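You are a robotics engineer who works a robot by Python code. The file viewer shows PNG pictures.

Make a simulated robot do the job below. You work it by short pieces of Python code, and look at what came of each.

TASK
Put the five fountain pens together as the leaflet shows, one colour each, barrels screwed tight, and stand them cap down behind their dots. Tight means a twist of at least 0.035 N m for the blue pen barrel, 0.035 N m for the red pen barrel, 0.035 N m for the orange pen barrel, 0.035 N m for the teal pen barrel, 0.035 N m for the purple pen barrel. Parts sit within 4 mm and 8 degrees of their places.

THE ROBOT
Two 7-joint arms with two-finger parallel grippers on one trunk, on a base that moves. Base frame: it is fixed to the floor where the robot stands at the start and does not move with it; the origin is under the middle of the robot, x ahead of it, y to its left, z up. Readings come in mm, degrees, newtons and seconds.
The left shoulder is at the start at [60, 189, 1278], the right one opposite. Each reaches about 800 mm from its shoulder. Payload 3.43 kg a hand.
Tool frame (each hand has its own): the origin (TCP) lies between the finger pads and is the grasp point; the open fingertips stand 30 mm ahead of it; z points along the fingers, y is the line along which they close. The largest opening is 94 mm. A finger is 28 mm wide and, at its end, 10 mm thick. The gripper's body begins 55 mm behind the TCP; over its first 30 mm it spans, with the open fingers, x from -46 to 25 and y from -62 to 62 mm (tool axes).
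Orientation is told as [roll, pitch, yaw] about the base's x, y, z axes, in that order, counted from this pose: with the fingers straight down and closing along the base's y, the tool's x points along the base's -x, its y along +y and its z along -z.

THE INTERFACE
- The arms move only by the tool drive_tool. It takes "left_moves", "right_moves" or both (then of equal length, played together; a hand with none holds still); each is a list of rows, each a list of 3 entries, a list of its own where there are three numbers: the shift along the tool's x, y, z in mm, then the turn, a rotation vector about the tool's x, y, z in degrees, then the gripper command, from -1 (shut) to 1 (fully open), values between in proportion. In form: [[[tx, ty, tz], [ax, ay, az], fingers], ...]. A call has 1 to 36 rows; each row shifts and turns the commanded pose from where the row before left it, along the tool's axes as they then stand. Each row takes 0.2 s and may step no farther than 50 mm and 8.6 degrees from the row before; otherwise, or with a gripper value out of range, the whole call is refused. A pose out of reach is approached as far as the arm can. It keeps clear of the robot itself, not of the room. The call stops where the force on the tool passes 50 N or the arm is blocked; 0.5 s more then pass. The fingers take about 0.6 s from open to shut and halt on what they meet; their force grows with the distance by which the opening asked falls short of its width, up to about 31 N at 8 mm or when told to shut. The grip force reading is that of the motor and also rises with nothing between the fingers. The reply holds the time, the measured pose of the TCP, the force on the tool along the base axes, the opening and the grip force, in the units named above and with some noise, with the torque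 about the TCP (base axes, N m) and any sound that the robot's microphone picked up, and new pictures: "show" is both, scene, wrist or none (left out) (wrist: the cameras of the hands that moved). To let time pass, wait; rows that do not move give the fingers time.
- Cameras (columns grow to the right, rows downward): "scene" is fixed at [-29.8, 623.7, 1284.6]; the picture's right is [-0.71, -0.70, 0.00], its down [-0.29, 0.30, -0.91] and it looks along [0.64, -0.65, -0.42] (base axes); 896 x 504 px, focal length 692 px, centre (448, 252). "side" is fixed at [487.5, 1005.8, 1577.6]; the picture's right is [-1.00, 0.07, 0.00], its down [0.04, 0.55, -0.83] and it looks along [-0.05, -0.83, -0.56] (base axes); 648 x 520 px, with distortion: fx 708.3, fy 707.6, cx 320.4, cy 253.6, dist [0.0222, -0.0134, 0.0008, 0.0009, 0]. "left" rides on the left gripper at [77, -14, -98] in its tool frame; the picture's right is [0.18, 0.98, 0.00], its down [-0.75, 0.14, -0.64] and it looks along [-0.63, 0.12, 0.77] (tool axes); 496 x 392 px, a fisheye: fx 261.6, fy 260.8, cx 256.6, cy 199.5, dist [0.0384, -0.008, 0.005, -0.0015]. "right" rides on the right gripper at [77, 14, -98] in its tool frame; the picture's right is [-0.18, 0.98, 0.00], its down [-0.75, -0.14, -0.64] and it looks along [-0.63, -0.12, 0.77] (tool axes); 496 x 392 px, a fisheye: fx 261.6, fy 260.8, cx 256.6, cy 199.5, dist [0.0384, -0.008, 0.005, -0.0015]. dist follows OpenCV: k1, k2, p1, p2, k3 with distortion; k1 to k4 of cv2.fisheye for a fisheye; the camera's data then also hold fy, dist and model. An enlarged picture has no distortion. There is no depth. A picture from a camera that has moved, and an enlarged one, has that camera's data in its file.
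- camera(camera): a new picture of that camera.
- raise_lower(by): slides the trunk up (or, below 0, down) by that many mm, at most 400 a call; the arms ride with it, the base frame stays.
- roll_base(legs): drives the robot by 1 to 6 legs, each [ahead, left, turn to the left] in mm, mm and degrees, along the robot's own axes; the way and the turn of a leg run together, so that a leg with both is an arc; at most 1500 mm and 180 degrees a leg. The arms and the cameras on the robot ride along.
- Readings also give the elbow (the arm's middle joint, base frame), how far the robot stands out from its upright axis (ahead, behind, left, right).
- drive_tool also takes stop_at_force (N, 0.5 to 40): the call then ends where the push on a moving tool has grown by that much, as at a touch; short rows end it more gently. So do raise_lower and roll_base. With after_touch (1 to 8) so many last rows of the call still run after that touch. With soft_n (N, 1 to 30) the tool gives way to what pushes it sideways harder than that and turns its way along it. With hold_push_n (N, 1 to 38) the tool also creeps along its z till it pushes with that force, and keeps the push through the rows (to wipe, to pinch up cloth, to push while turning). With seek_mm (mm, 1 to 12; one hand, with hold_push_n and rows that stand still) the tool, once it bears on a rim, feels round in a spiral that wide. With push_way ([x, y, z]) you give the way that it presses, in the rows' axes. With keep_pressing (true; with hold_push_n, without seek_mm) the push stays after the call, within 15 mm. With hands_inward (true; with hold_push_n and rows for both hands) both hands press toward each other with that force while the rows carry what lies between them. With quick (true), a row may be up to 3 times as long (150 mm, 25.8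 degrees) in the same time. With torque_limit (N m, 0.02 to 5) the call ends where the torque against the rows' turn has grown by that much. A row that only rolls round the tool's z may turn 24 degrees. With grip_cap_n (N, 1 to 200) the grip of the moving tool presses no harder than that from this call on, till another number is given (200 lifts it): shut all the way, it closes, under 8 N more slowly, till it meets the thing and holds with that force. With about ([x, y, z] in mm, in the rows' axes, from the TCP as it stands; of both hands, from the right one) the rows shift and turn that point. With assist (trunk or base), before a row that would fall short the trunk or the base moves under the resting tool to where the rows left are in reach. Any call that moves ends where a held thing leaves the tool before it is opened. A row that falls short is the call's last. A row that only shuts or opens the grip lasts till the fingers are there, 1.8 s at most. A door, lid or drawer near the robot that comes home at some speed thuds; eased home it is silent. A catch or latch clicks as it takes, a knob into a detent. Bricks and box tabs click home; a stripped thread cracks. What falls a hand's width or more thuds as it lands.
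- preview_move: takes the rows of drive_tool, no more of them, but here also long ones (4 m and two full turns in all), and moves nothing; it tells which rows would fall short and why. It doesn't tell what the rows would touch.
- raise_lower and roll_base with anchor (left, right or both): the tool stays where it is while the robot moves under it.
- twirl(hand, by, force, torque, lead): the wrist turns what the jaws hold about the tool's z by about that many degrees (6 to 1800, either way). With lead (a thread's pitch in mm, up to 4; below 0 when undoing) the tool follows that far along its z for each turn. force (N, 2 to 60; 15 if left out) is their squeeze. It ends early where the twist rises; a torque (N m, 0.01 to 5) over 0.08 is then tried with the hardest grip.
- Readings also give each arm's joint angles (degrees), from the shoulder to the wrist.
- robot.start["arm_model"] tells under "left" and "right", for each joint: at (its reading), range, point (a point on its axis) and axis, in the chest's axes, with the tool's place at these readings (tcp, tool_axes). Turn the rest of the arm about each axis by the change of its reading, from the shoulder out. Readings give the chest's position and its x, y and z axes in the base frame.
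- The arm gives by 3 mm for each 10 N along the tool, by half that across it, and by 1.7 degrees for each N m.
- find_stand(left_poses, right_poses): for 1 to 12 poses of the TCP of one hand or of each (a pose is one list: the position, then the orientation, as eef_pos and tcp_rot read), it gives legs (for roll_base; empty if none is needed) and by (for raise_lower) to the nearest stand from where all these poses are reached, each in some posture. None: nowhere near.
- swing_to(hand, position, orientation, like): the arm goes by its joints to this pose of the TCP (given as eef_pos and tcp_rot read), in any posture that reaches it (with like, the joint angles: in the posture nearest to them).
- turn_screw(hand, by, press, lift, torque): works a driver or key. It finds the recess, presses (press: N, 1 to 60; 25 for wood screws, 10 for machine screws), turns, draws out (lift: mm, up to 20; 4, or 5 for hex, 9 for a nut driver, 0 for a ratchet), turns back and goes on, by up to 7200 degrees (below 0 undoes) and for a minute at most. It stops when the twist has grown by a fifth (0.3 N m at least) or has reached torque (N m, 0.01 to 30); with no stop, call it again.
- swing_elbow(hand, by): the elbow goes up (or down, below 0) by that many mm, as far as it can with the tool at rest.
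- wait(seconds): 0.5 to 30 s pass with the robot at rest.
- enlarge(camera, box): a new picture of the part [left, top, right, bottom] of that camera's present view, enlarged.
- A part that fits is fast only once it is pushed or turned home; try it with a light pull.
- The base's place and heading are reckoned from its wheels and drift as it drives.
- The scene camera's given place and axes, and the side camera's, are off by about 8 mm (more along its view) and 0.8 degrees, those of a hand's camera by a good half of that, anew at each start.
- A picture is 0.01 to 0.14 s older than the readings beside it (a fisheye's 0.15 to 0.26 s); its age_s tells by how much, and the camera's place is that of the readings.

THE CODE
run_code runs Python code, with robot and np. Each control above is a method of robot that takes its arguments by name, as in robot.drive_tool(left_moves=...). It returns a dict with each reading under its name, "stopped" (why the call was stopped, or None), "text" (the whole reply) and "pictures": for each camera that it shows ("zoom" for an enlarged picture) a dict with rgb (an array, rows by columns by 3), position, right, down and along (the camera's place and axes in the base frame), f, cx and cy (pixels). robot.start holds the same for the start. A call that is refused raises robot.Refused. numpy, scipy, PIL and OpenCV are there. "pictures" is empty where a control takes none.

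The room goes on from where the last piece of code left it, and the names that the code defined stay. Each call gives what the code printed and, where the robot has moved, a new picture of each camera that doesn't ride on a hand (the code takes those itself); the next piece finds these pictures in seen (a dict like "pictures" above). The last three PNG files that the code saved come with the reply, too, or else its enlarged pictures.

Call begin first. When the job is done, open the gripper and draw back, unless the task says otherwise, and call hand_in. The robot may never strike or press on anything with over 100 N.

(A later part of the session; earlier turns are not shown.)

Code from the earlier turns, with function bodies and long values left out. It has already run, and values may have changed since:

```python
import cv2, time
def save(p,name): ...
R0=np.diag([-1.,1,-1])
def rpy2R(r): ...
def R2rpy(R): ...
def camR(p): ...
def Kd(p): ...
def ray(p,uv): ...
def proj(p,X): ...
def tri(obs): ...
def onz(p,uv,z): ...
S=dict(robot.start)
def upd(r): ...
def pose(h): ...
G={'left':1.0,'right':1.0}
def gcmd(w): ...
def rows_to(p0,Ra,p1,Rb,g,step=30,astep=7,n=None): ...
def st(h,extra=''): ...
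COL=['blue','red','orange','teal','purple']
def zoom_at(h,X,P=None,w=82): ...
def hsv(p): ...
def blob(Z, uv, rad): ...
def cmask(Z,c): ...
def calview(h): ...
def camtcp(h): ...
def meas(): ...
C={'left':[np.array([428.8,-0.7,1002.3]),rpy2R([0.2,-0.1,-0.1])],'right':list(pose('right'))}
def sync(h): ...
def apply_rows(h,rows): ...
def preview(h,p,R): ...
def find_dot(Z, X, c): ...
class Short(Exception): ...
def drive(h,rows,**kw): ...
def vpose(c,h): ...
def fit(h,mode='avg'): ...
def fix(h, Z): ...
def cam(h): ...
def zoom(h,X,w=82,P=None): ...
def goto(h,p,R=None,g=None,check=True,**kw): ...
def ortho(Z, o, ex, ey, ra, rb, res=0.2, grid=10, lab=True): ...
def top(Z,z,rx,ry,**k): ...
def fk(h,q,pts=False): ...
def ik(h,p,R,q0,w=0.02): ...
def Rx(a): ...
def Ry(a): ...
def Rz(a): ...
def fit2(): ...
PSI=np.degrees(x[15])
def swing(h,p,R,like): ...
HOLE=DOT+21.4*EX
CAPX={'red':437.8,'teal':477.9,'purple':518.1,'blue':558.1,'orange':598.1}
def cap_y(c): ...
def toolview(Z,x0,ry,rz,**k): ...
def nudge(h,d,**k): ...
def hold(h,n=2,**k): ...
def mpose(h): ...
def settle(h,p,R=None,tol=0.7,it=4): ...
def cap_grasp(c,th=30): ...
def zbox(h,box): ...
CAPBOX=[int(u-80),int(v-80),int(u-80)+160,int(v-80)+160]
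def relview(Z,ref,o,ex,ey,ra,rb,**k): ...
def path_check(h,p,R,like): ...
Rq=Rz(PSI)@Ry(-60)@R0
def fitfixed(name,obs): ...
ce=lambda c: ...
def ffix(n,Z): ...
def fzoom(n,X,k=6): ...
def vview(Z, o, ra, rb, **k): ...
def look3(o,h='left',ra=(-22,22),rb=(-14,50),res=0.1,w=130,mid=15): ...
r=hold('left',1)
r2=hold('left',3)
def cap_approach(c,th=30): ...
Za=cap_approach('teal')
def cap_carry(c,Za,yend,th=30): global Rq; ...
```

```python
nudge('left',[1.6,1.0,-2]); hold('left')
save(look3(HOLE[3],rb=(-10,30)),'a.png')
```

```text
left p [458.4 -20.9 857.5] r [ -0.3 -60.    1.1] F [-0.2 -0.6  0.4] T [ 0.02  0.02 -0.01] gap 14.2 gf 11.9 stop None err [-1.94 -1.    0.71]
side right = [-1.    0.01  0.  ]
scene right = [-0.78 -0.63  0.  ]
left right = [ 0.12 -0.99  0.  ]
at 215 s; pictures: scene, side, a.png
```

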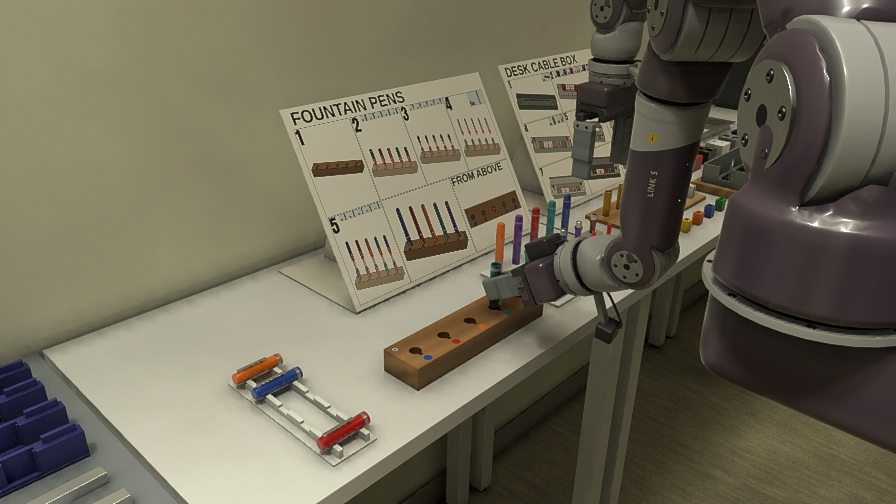

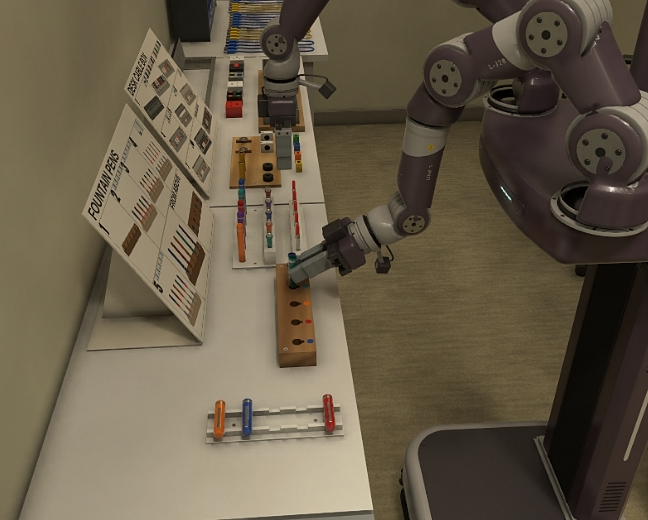

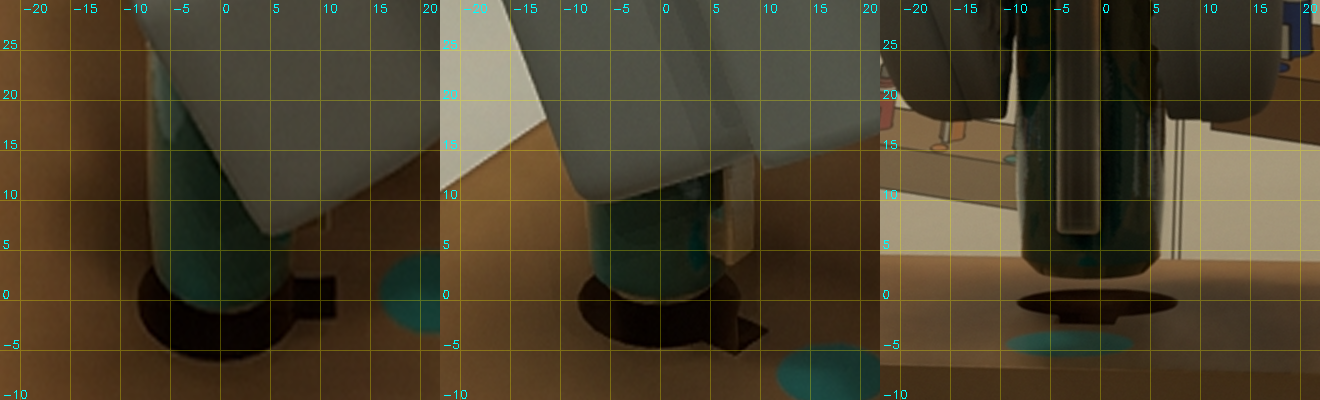

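```python
def cap_insert(c,d,dz):
    i=COL.index(c)
    z0=C['left'][0][2]
    nudge('left',[d[0],d[1],0],q=True)
    r=nudge('left',[0,0,-dz],step=1.5,stop_at_force=5); hold('left',3); st('left')
    if z0-C['left'][0][2]<dz-3:
        save(look3(HOLE[i],rb=(-10,55)),'a.png'); print('NOT IN'); return False
    G['left']=gcmd(27); hold('left',1); hold('left',3)
    nudge('left',[-12,0,8],step=4,q=True); nudge('left',[-25,0,20],step=10,q=True); hold('left')
    save(look3(HOLE[i],rb=(-10,55),res=0.15),'c.png'); return True
if cap_insert('teal',(0.4,-0.4),15.5):
    Za=cap_approach('orange',25)
```

```text
left p [459.7 -21.1 842.1] r [ -0.3 -59.8   1.1] F [-0.8  1.  -0.1] T [ 0.01  0.01 -0.01] gap 14.2 gf 12.1 stop None err [-1.04 -0.8   0.81]
left p [459.7 -21.2 842.2] r [ -0.4 -59.8   1.1] F [-0.4 -0.1  1.2] T [0.02 0.01 0.01] gap 14.2 gf 12.1 stop None 
side right = [-1.    0.01  0.  ]
scene right = [-0.78 -0.63  0.  ]
left right = [ 0.1 -1.   0. ]
[-0.7, 78.8, -8.1, 63.1, -32.4, 51.4, -67.2]
settled [597.87 267.45 840.45] err [-0.27 -0.18 -0.34] [-0.15  0.12  0.18]
left p [596.9 267.5 821.8] r [  0.1  25.1 -89.4] F [ 0.1  0.3 -1.2] T [ 0.   -0.02  0.02] gap 27.5 gf 0.2 stop None 
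[596.46 267.   821.61] [597.6  267.27 821.11]
at 238 s; pictures: scene, side, c.png, a.png
```

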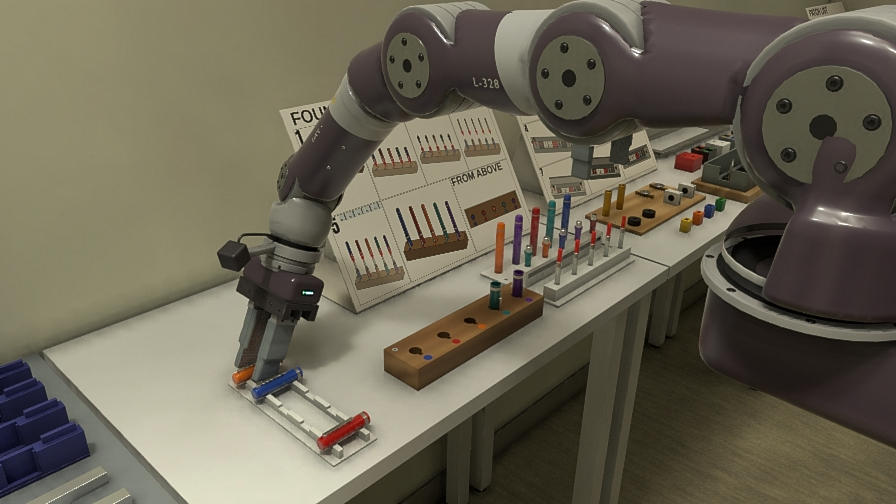

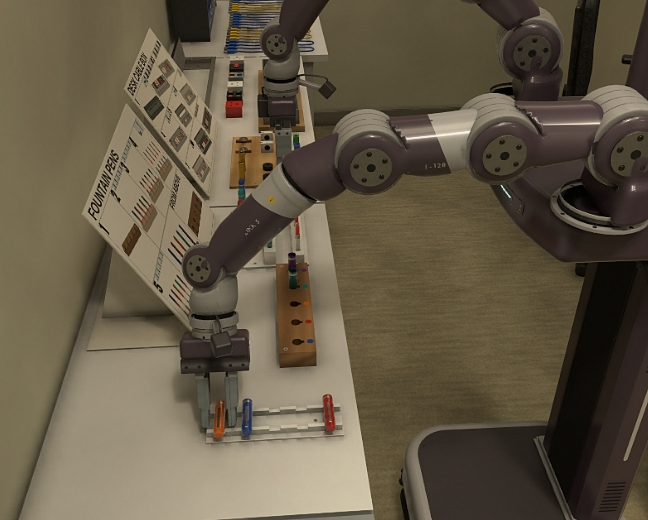

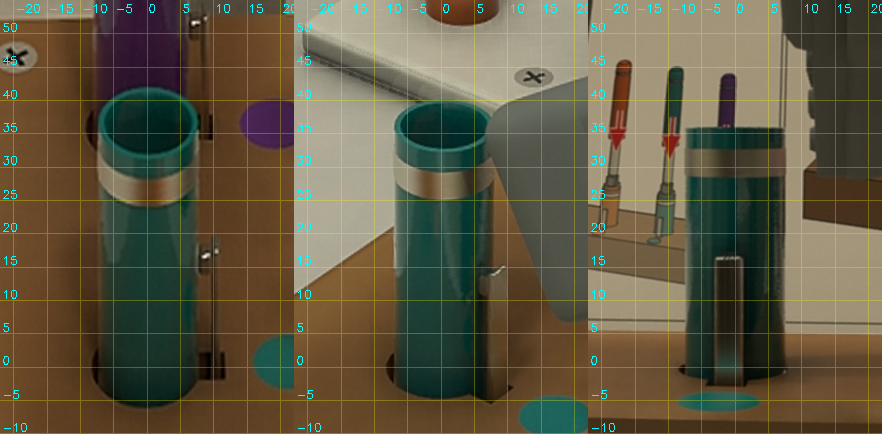

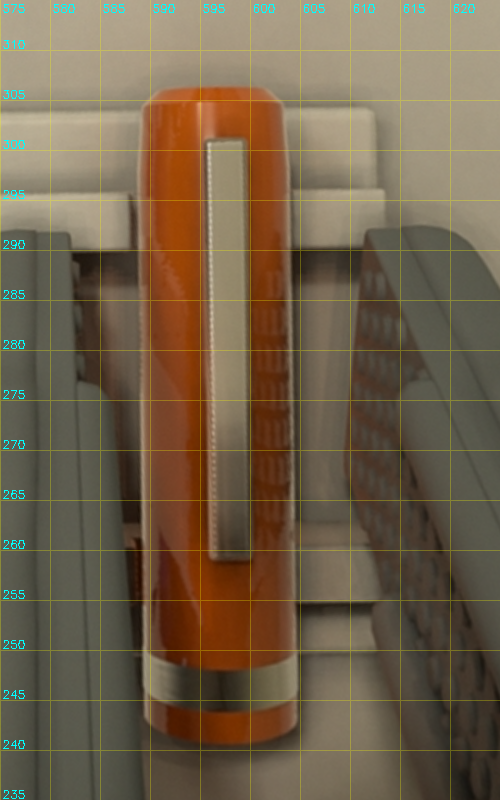

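```python
cap_carry('orange',Za,306.2,25)
```

```text
left p [597.3 265.5 822.3] r [ -0.2  25.2 -89.6] F [ 0.1 -0.1  0.5] T [ 0.04 -0.01 -0.01] gap 14.4 gf 11.7 stop None 
[25.06  0.3  38.91]
settled [455.29  28.78 865.94] err [ 1.12 -1.01 -0.76] [-0.12  0.18  0.06]
left p [455.8  26.9 854.3] r [ -0.4 -64.9   1.4] F [0.7 0.3 0.6] T [-0.01  0.   -0.01] gap 14.4 gf 11.7 stop None err [-1.76 -1.48 -1.06]
side right = [-1.    0.01  0.  ]
scene right = [-0.75 -0.66  0.  ]
left right = [ 0.14 -0.99  0.  ]
at 257 s; pictures: scene, side, b.png, a.png
```

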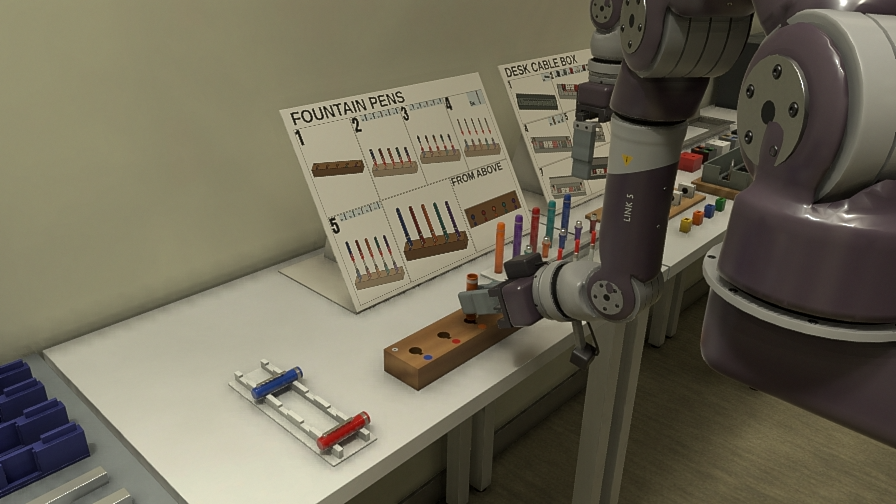

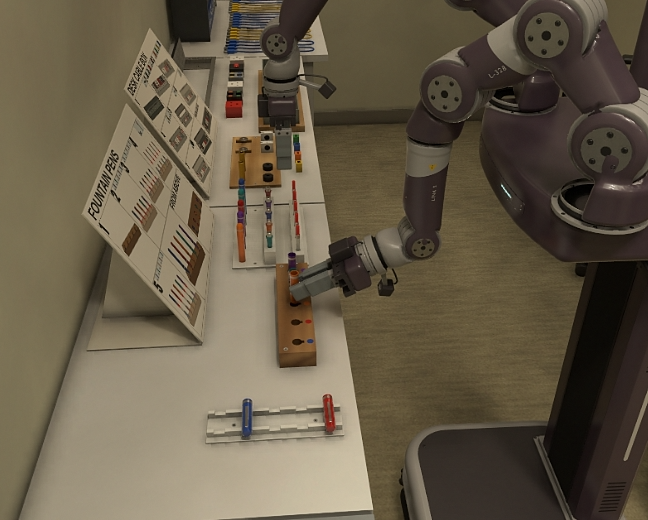

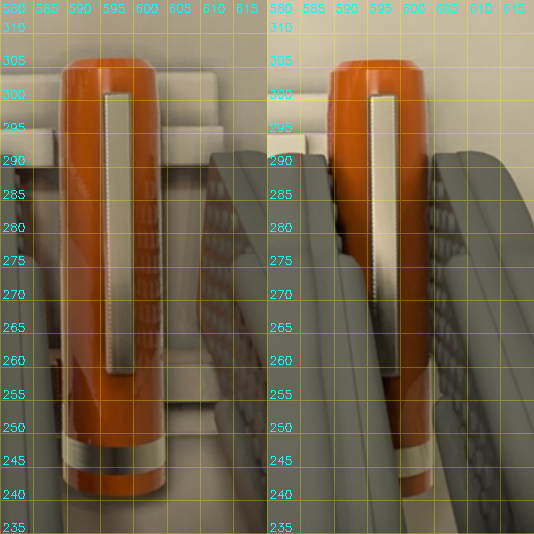

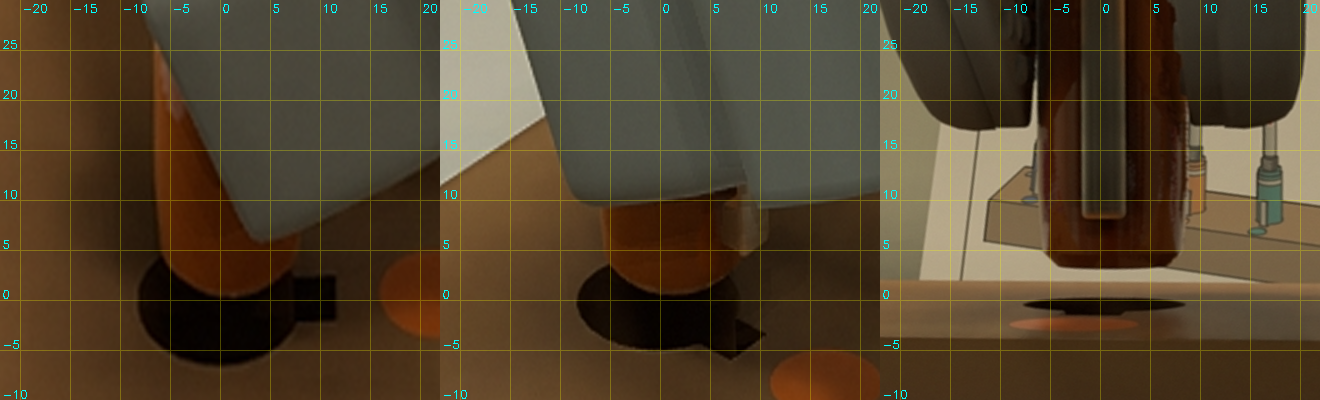

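```python
if cap_insert('orange',(1.1,0.8),15):
    Za=cap_approach('red',30)
```

```text
left p [457.4  28.2 839.7] r [ -0.6 -64.8   1.3] F [ 0.4 -0.3 -0.6] T [ 0.   -0.02  0.  ] gap 14.4 gf 11.6 stop None err [-1.26 -0.98 -0.66]
left p [457.4  28.2 839.8] r [ -0.6 -64.8   1.3] F [ 0.  -0.2 -0.3] T [0.01 0.   0.03] gap 14.4 gf 11.7 stop None 
side right = [-1.    0.01  0.  ]
scene right = [-0.75 -0.66  0.  ]
left right = [ 0.1  -0.99  0.  ]
[-4.3, 50.0, 15.7, 100.7, -63.3, 33.7, -25.5]
settled [436.31 263.24 839.25] err [ 1.03 -0.02  0.73] [ 0.11  0.12 -0.4 ]
left p [438.2 260.8 822.1] r [  0.1  29.9 -89.3] F [-0.7 -0.2 -0.3] T [ 0.01 -0.01  0.04] gap 27.1 gf 0.0 stop None 
[437.52 261.62 821.34] [437.34 263.22 820.98]
at 280 s; pictures: scene, side, c.png, a.png
```

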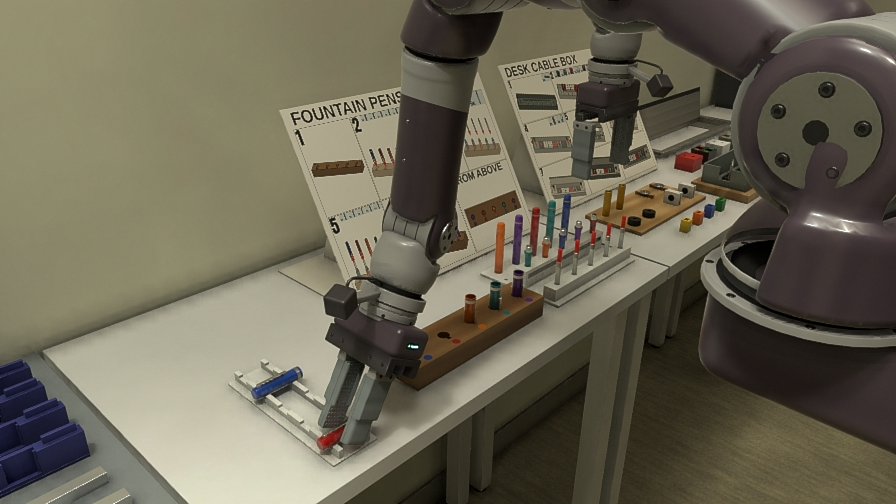

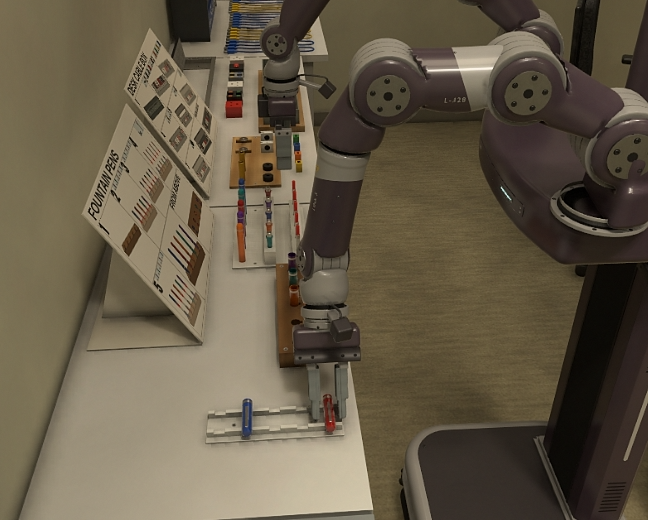

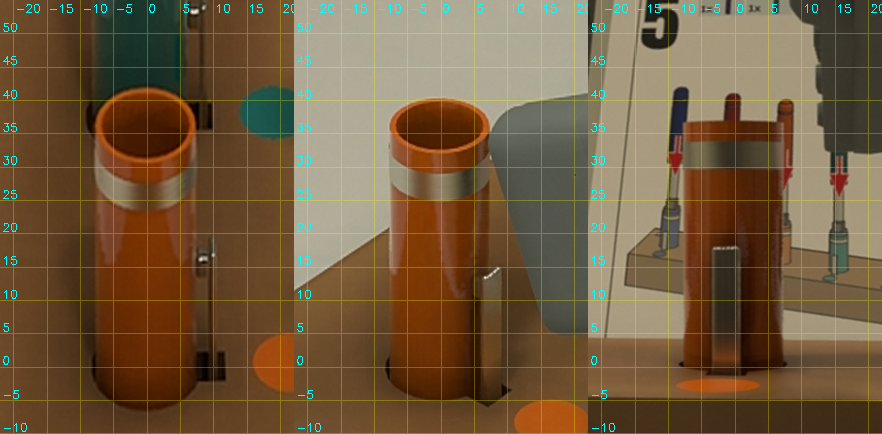

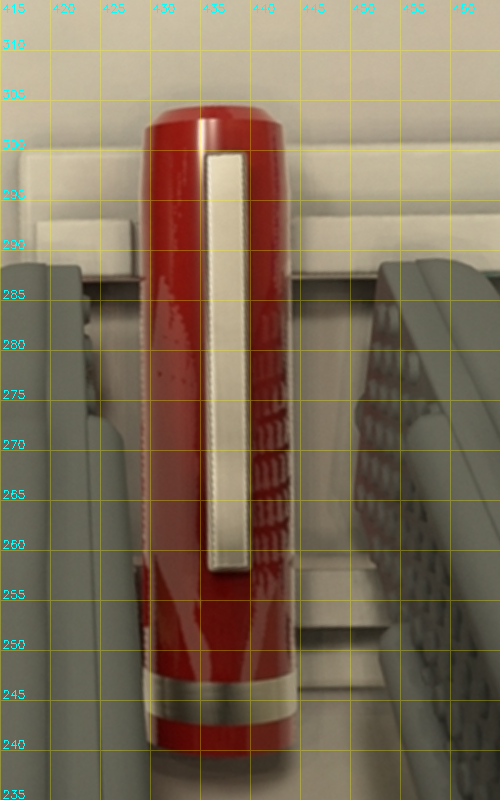

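```python
nudge('left',[-0.6,0,0],q=True); hold('left',1); cap_carry('red',Za,304.2,30)
```

```text
left p [438.3 262.2 822.3] r [ -0.1  30.  -89.6] F [-0.2 -0.2  2.6] T [ 0.03  0.   -0.02] gap 14.6 gf 11.7 stop None 
[24.78  0.3  42.32]
settled [455.84  77.55 868.19] err [0.3  0.22 0.45] [-0.31 -0.04 -0.34]
left p [455.9  78.3 860. ] r [ -0.5 -59.7   1.1] F [ 0.2 -0.8 -0.1] T [0.01 0.   0.  ] gap 14.6 gf 12.2 stop None err [-1.35 -1.5  -0.4 ]
side right = [-1.    0.02  0.  ]
scene right = [-0.73 -0.69  0.  ]
left right = [ 0.13 -0.99  0.  ]
at 299 s; pictures: scene, side, b.png, a.png
```

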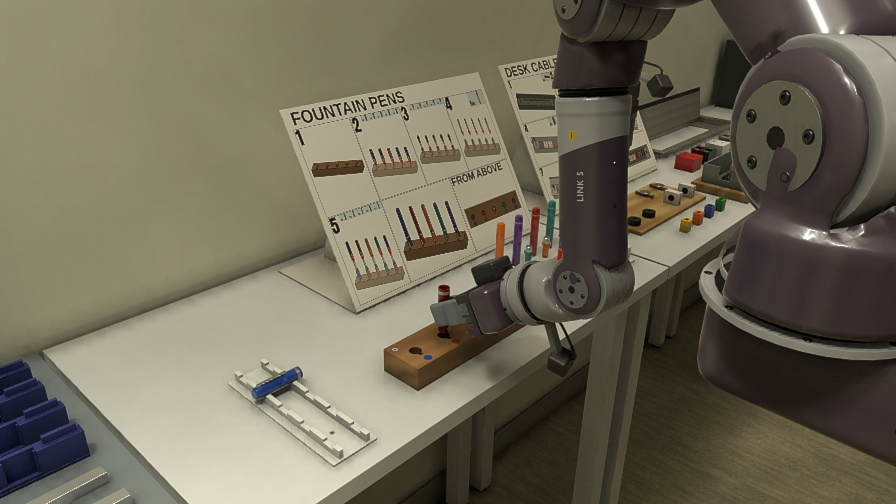

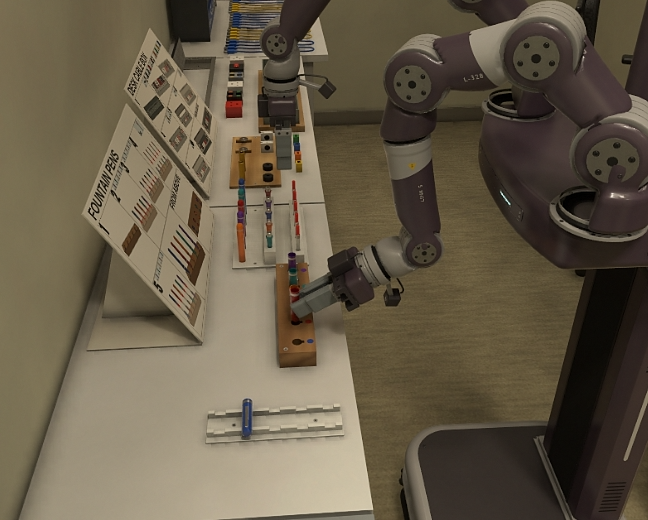

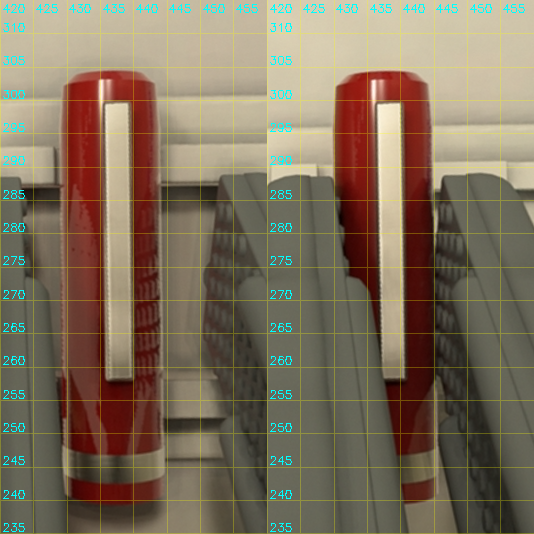

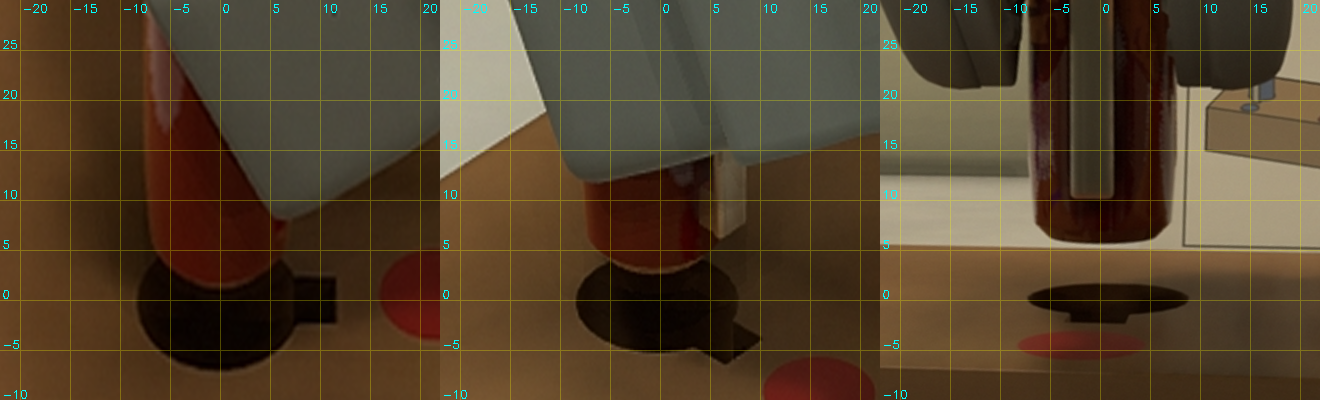

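```python
if cap_insert('red',(0.0,-0.4),18.5):
    Za=cap_approach('blue',30)
```

```text
left p [455.6  77.7 841.5] r [ -0.5 -59.7   1.1] F [-0.4  0.  -0.1] T [ 0.01 -0.01 -0.04] gap 14.6 gf 11.9 stop None err [-1.65 -1.7  -0.4 ]
left p [455.3  77.6 841.6] r [ -0.5 -59.7   1.1] F [-0.3 -0.4  0.5] T [0.   0.02 0.01] gap 14.6 gf 12.0 stop None 
side right = [-1.    0.02  0.  ]
scene right = [-0.73 -0.69  0.  ]
left right = [ 0.1  -0.99  0.  ]
[-3.1, 62.8, 11.5, 67.7, -41.4, 48.6, -55.3]
settled [557.5  265.32 839.69] err [ 0.14 -0.48  0.29] [0.09 0.06 0.26]
left p [557.8 265.5 822.8] r [ -0.1  29.9 -89. ] F [-0.9  0.  -0.1] T [ 0.   -0.03  0.03] gap 27.4 gf 0.0 stop None 
[557.78 264.89 822.38] [557.64 264.84 820.98]
at 321 s; pictures: scene, side, c.png, a.png
```

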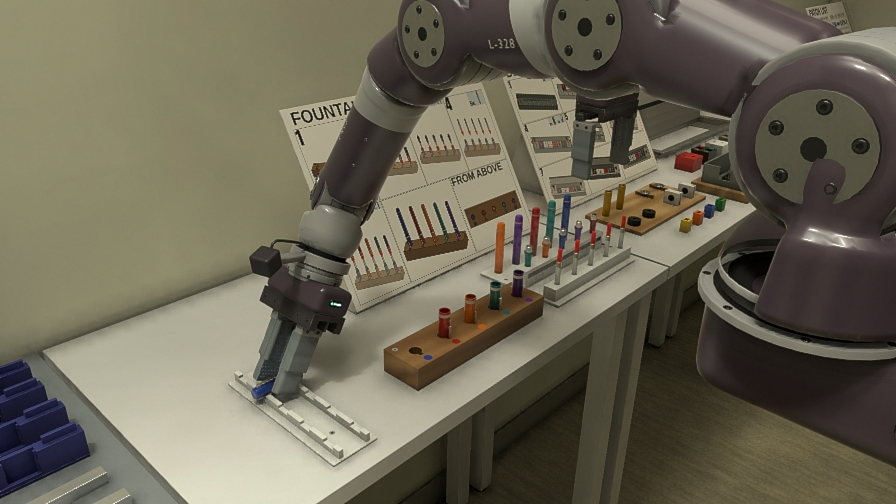

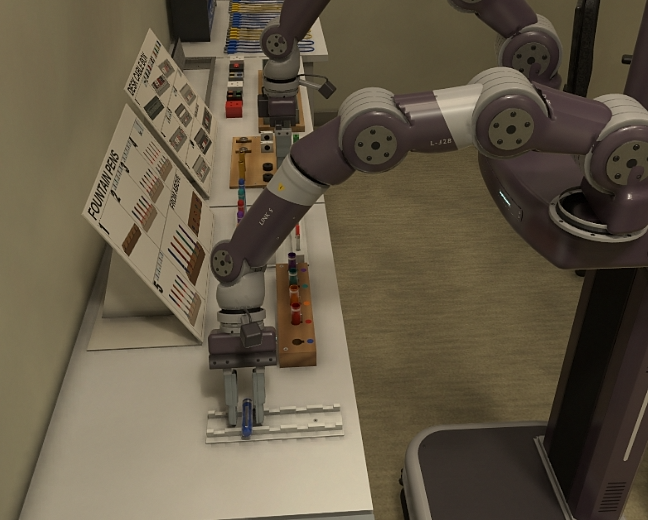

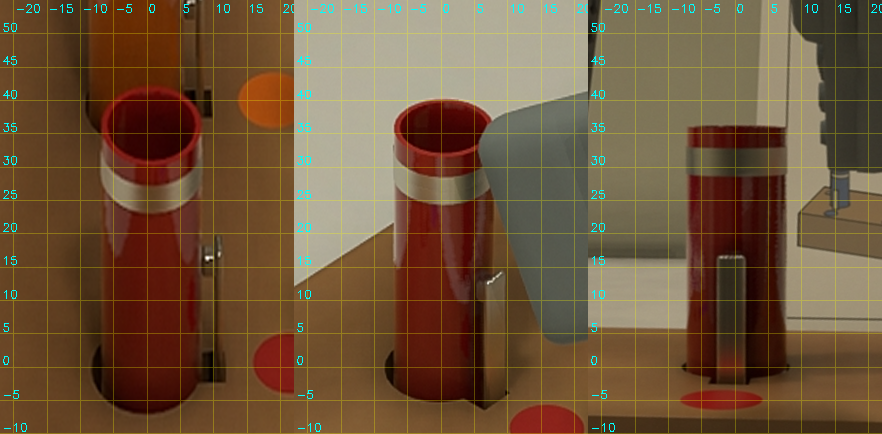

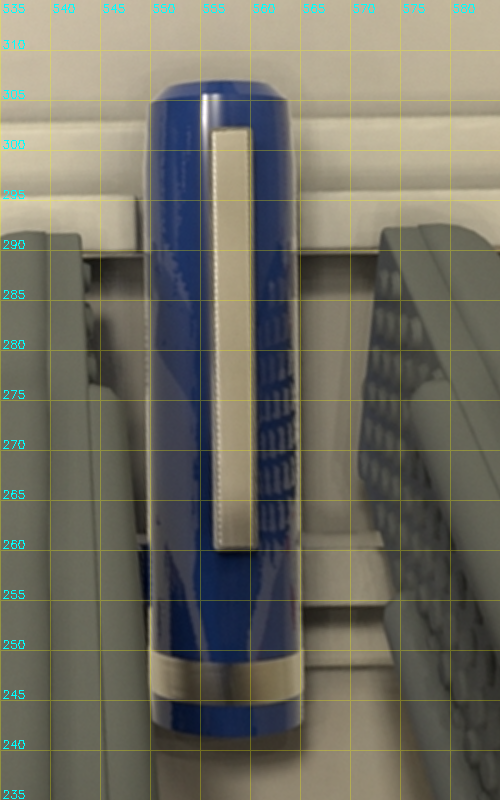

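```python
cap_carry('blue',Za,306.6,30)
```

```text
left p [557.9 265.4 822.9] r [ -0.3  29.9 -89.2] F [-0.1  0.7  0.4] T [0.   0.   0.01] gap 14.4 gf 11.8 stop None 
[23.52  0.3  42.77]
settled [453.1  128.68 866.77] err [ 1.35 -0.93  1.01] [ 0.22 -0.04  0.08]
left p [454.5 125.8 858.1] r [ -0.4 -60.    1.1] F [-0.1  0.7  0.7] T [-0.01  0.01 -0.02] gap 14.4 gf 12.2 stop None err [-1.76 -1.56 -0.94]
side right = [-1.    0.02  0.  ]
scene right = [-0.69 -0.72  0.  ]
left right = [ 0.14 -0.99  0.  ]
at 340 s; pictures: scene, side, b.png, a.png
```

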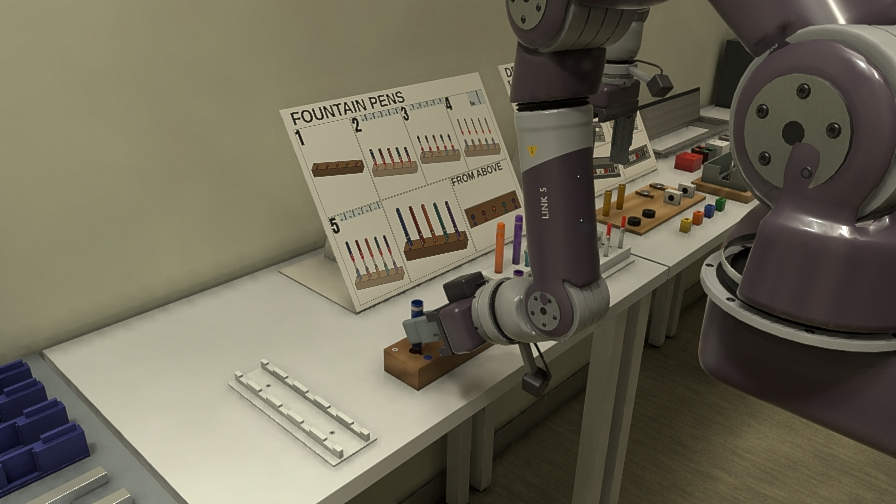

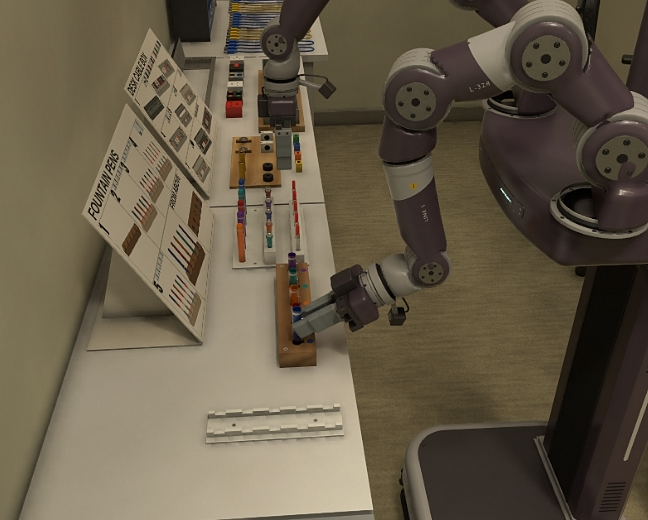

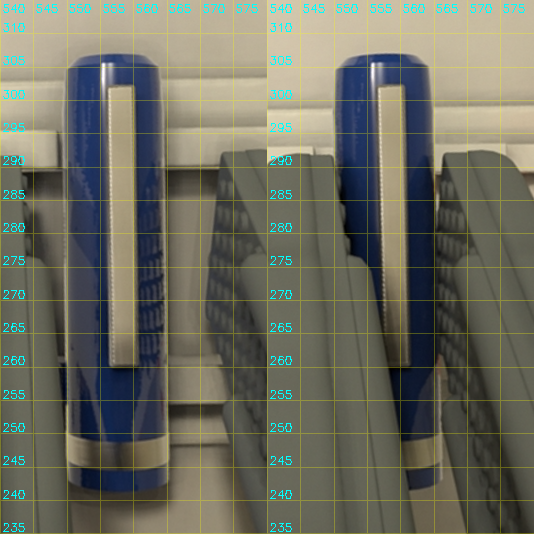

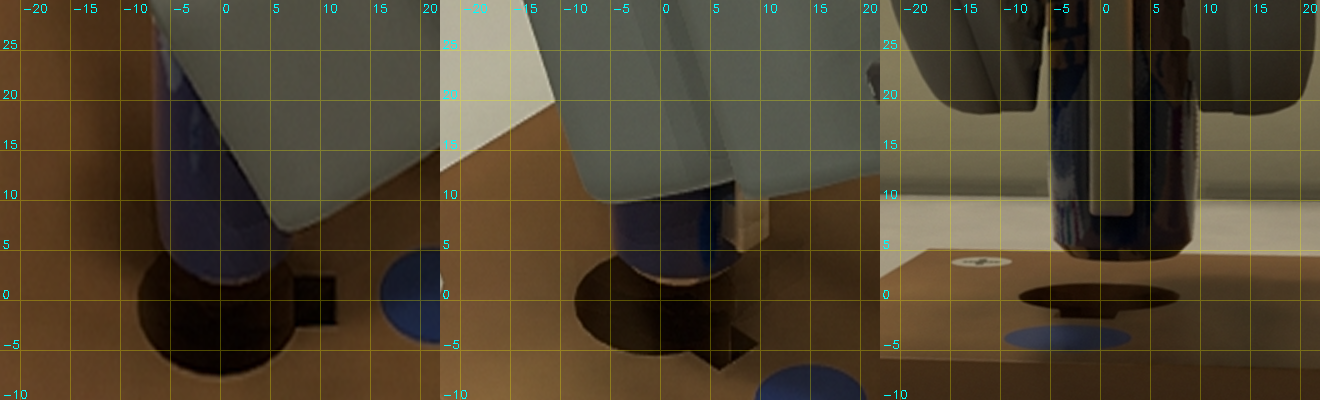

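```python
nudge('left',[0.9,2.0,-1.5]); hold('left')
save(look3(HOLE[0],rb=(-10,30)),'a.png')
```

```text
left p [456.7 127.8 855.4] r [ -0.4 -60.    1.1] F [ 0.2  0.3 -0.1] T [-0.02 -0.04  0.  ] gap 14.4 gf 11.8 stop None err [-0.46 -1.56 -2.14]
side right = [-1.    0.02  0.  ]
scene right = [-0.69 -0.72  0.  ]
left right = [ 0.13 -0.99  0.  ]
at 341 s; pictures: scene, side, a.png
```

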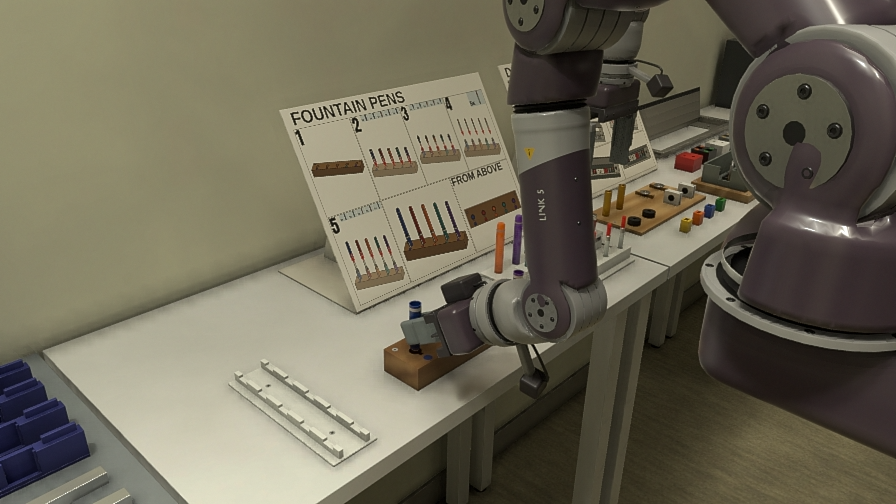

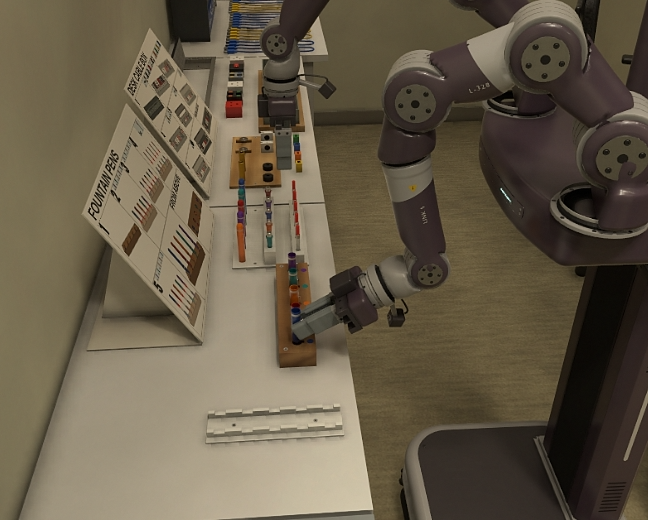

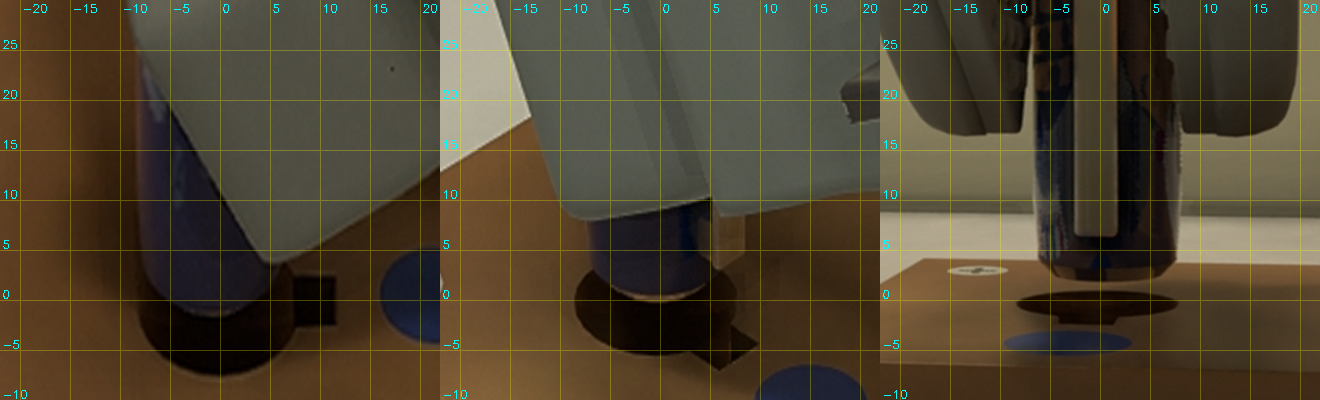

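```python
if cap_insert('blue',(-0.4,0.9),14.5):
    goto('left',[430,150,920],q=True); goto('left',[440,190,960],Ry(-60)@R0,q=True); goto('left',[440,190,960],R0,q=True); goto('left',[380,380,1000],R0,g=1)
    V=[]
    for pp in ([500,-200,930],[560,-200,930],[560,-300,930],[500,-300,930]):
        goto('right',pp,R0,q=True); hold('right'); V.append(zoom('right',[520,pp[1]+10,840],w=210))
    save(np.hstack([v['rgb'] for v in V]),'a.png')
```

```text
left p [454.4 129.8 846.9] r [ -0.5 -60.    1.1] F [ 0.  -0.2 -0.8] T [-0.04 -0.02 -0.05] gap 14.4 gf 11.9 stop stopped in row 9 (left hand): the force on the tool changed by as much as was asked; the commanded pose now lies on the row's line, as far along as the tool got err [0. 0. 0.]
left p [454.4 129.8 846.9] r [ -0.5 -60.    1.2] F [-0.6 -1.7 -0.5] T [-0.02 -0.01 -0.03] gap 14.4 gf 11.5 stop None 
side right = [-1.    0.02  0.  ]
scene right = [-0.69 -0.72  0.  ]
left right = [ 0.12 -0.99  0.  ]
NOT IN
at 345 s; pictures: scene, side, a.png
```

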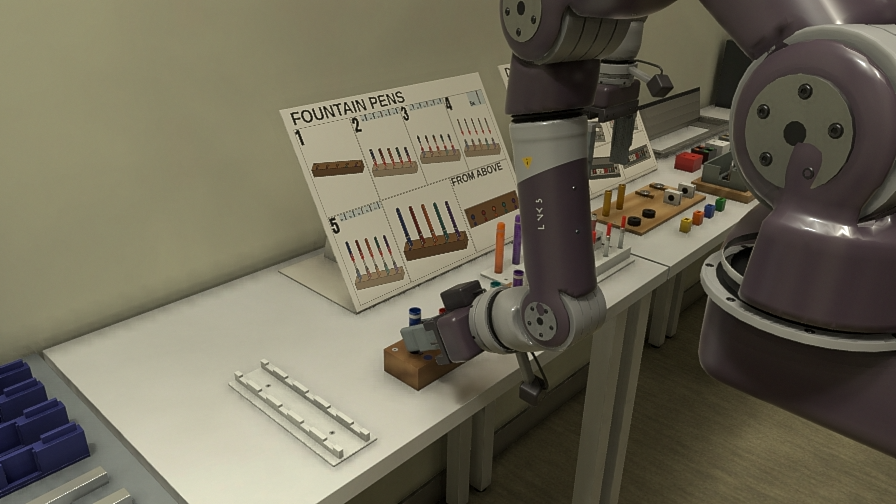

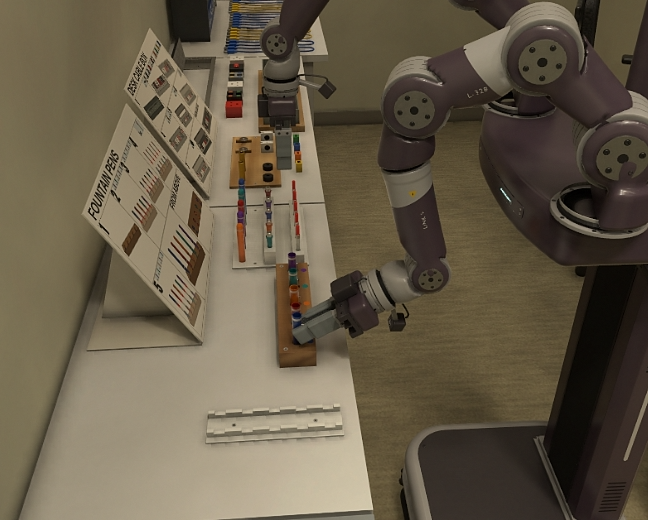

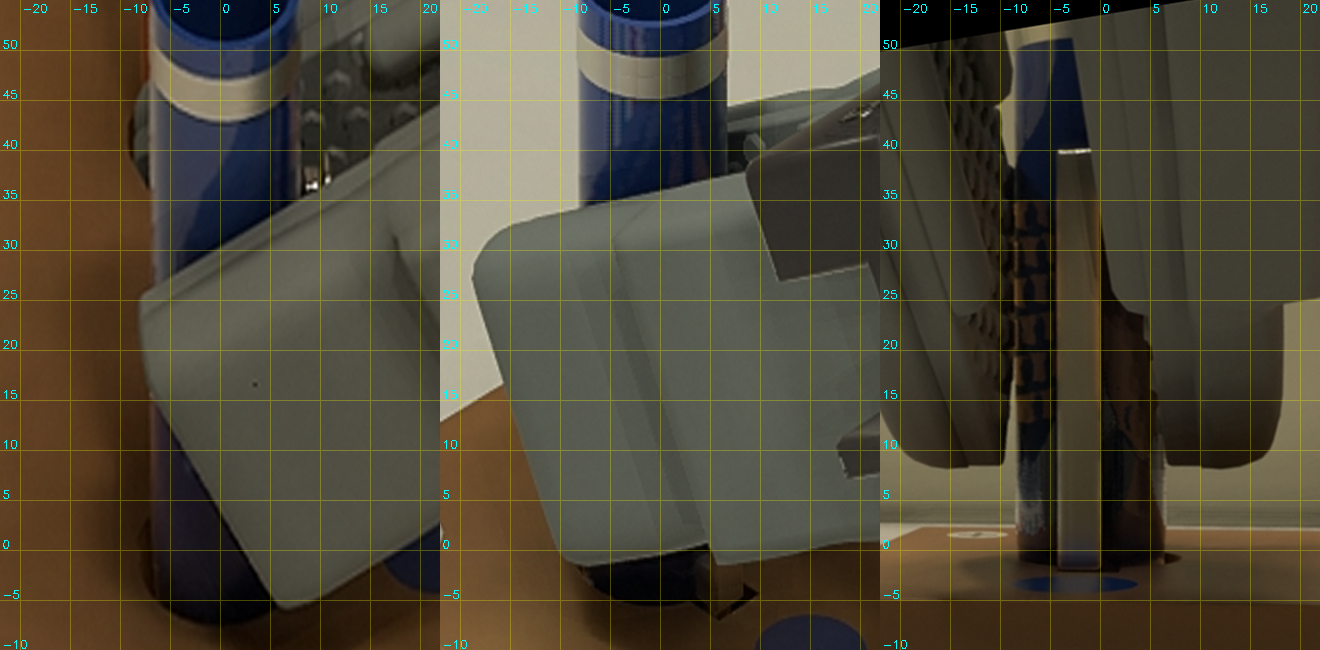

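```python
nudge('left',[0.3,-1.0,0.8]); hold('left')
save(look3(HOLE[0],rb=(-10,30)),'b.png')
ok=cap_insert('blue',(0,0),7.3)
```

```text
left p [454.9 128.8 849.1] r [ -0.4 -60.    1.1] F [-0.1 -0.2  0.3] T [ 0.    0.02 -0.04] gap 14.4 gf 11.5 stop None err [0.2 0.  1.4]
side right = [-1.    0.02  0.  ]
scene right = [-0.69 -0.72  0.  ]
left right = [ 0.12 -0.99  0.  ]
left p [454.7 128.  841.5] r [ -0.4 -60.    1.1] F [-1.  -0.1  0.2] T [-0.01  0.02  0.  ] gap 14.4 gf 11.8 stop None err [ 0.  -0.8  1.1]
left p [454.7 128.  841.7] r [ -0.4 -60.    1.1] F [-0.7  0.8  0.7] T [ 0.02  0.04 -0.01] gap 14.4 gf 11.2 stop None 
side right = [-1.    0.02  0.  ]
scene right = [-0.69 -0.72  0.  ]
left right = [ 0.1  -0.99  0.  ]
at 352 s; pictures: scene, side, b.png, c.png
```

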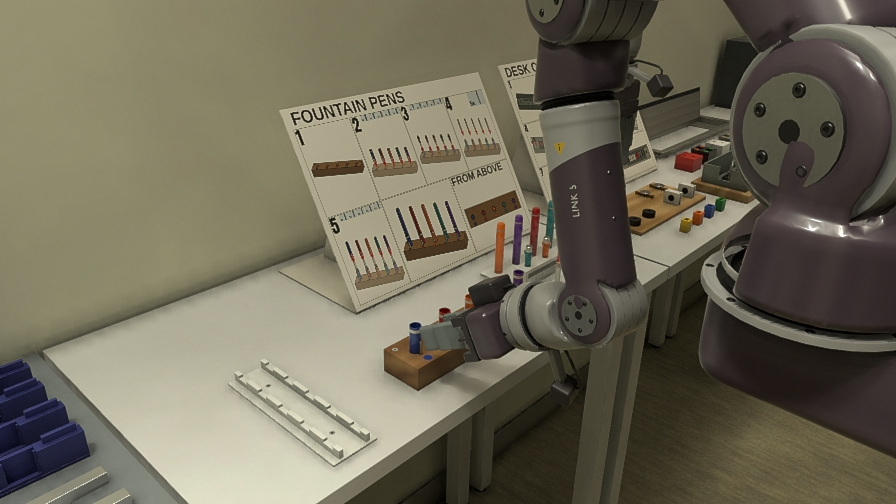

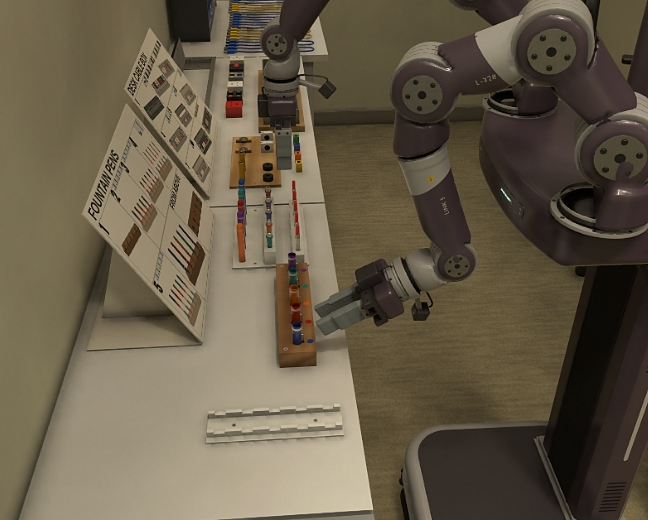

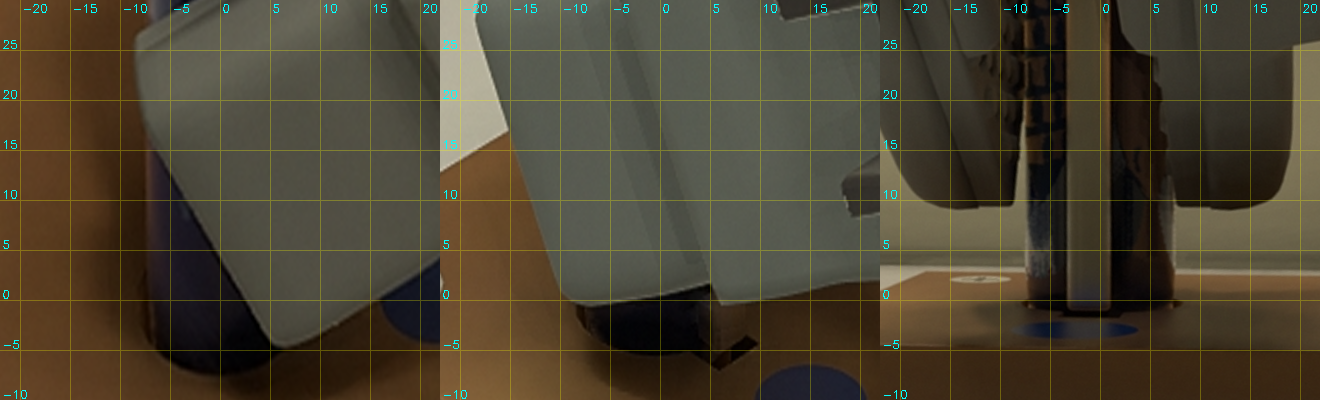

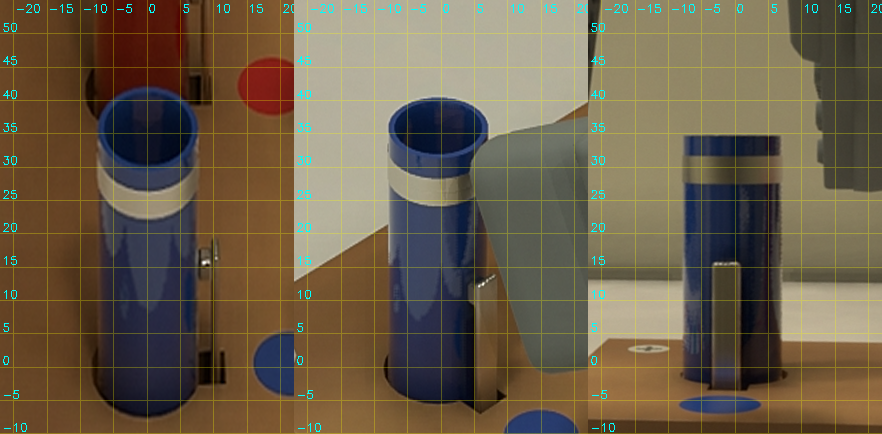

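```python
goto('left',[430,128,920],q=True); goto('left',[470,0,1010],Ry(-55)@R0,g=1); hold('left')
P=cam('left'); 
a=zbox('left',[150,20,350,220]); 
save(np.hstack([cv2.resize(P['rgb'][::-1,::-1],None,fx=496/392,fy=496/392),a['rgb'][::-1,::-1]]),'a.png')
```

```text
left p [ 473.1   -0.9 1012.8] r [  0.4 -54.8  -0.3] F [ 0.1 -0.3  1. ] T [ 0.01 -0.03 -0.01] gap 93.6 gf 0.0 stop None err [ 3.1 -0.9  2.8]
at 355 s; pictures: scene, side, a.png
```

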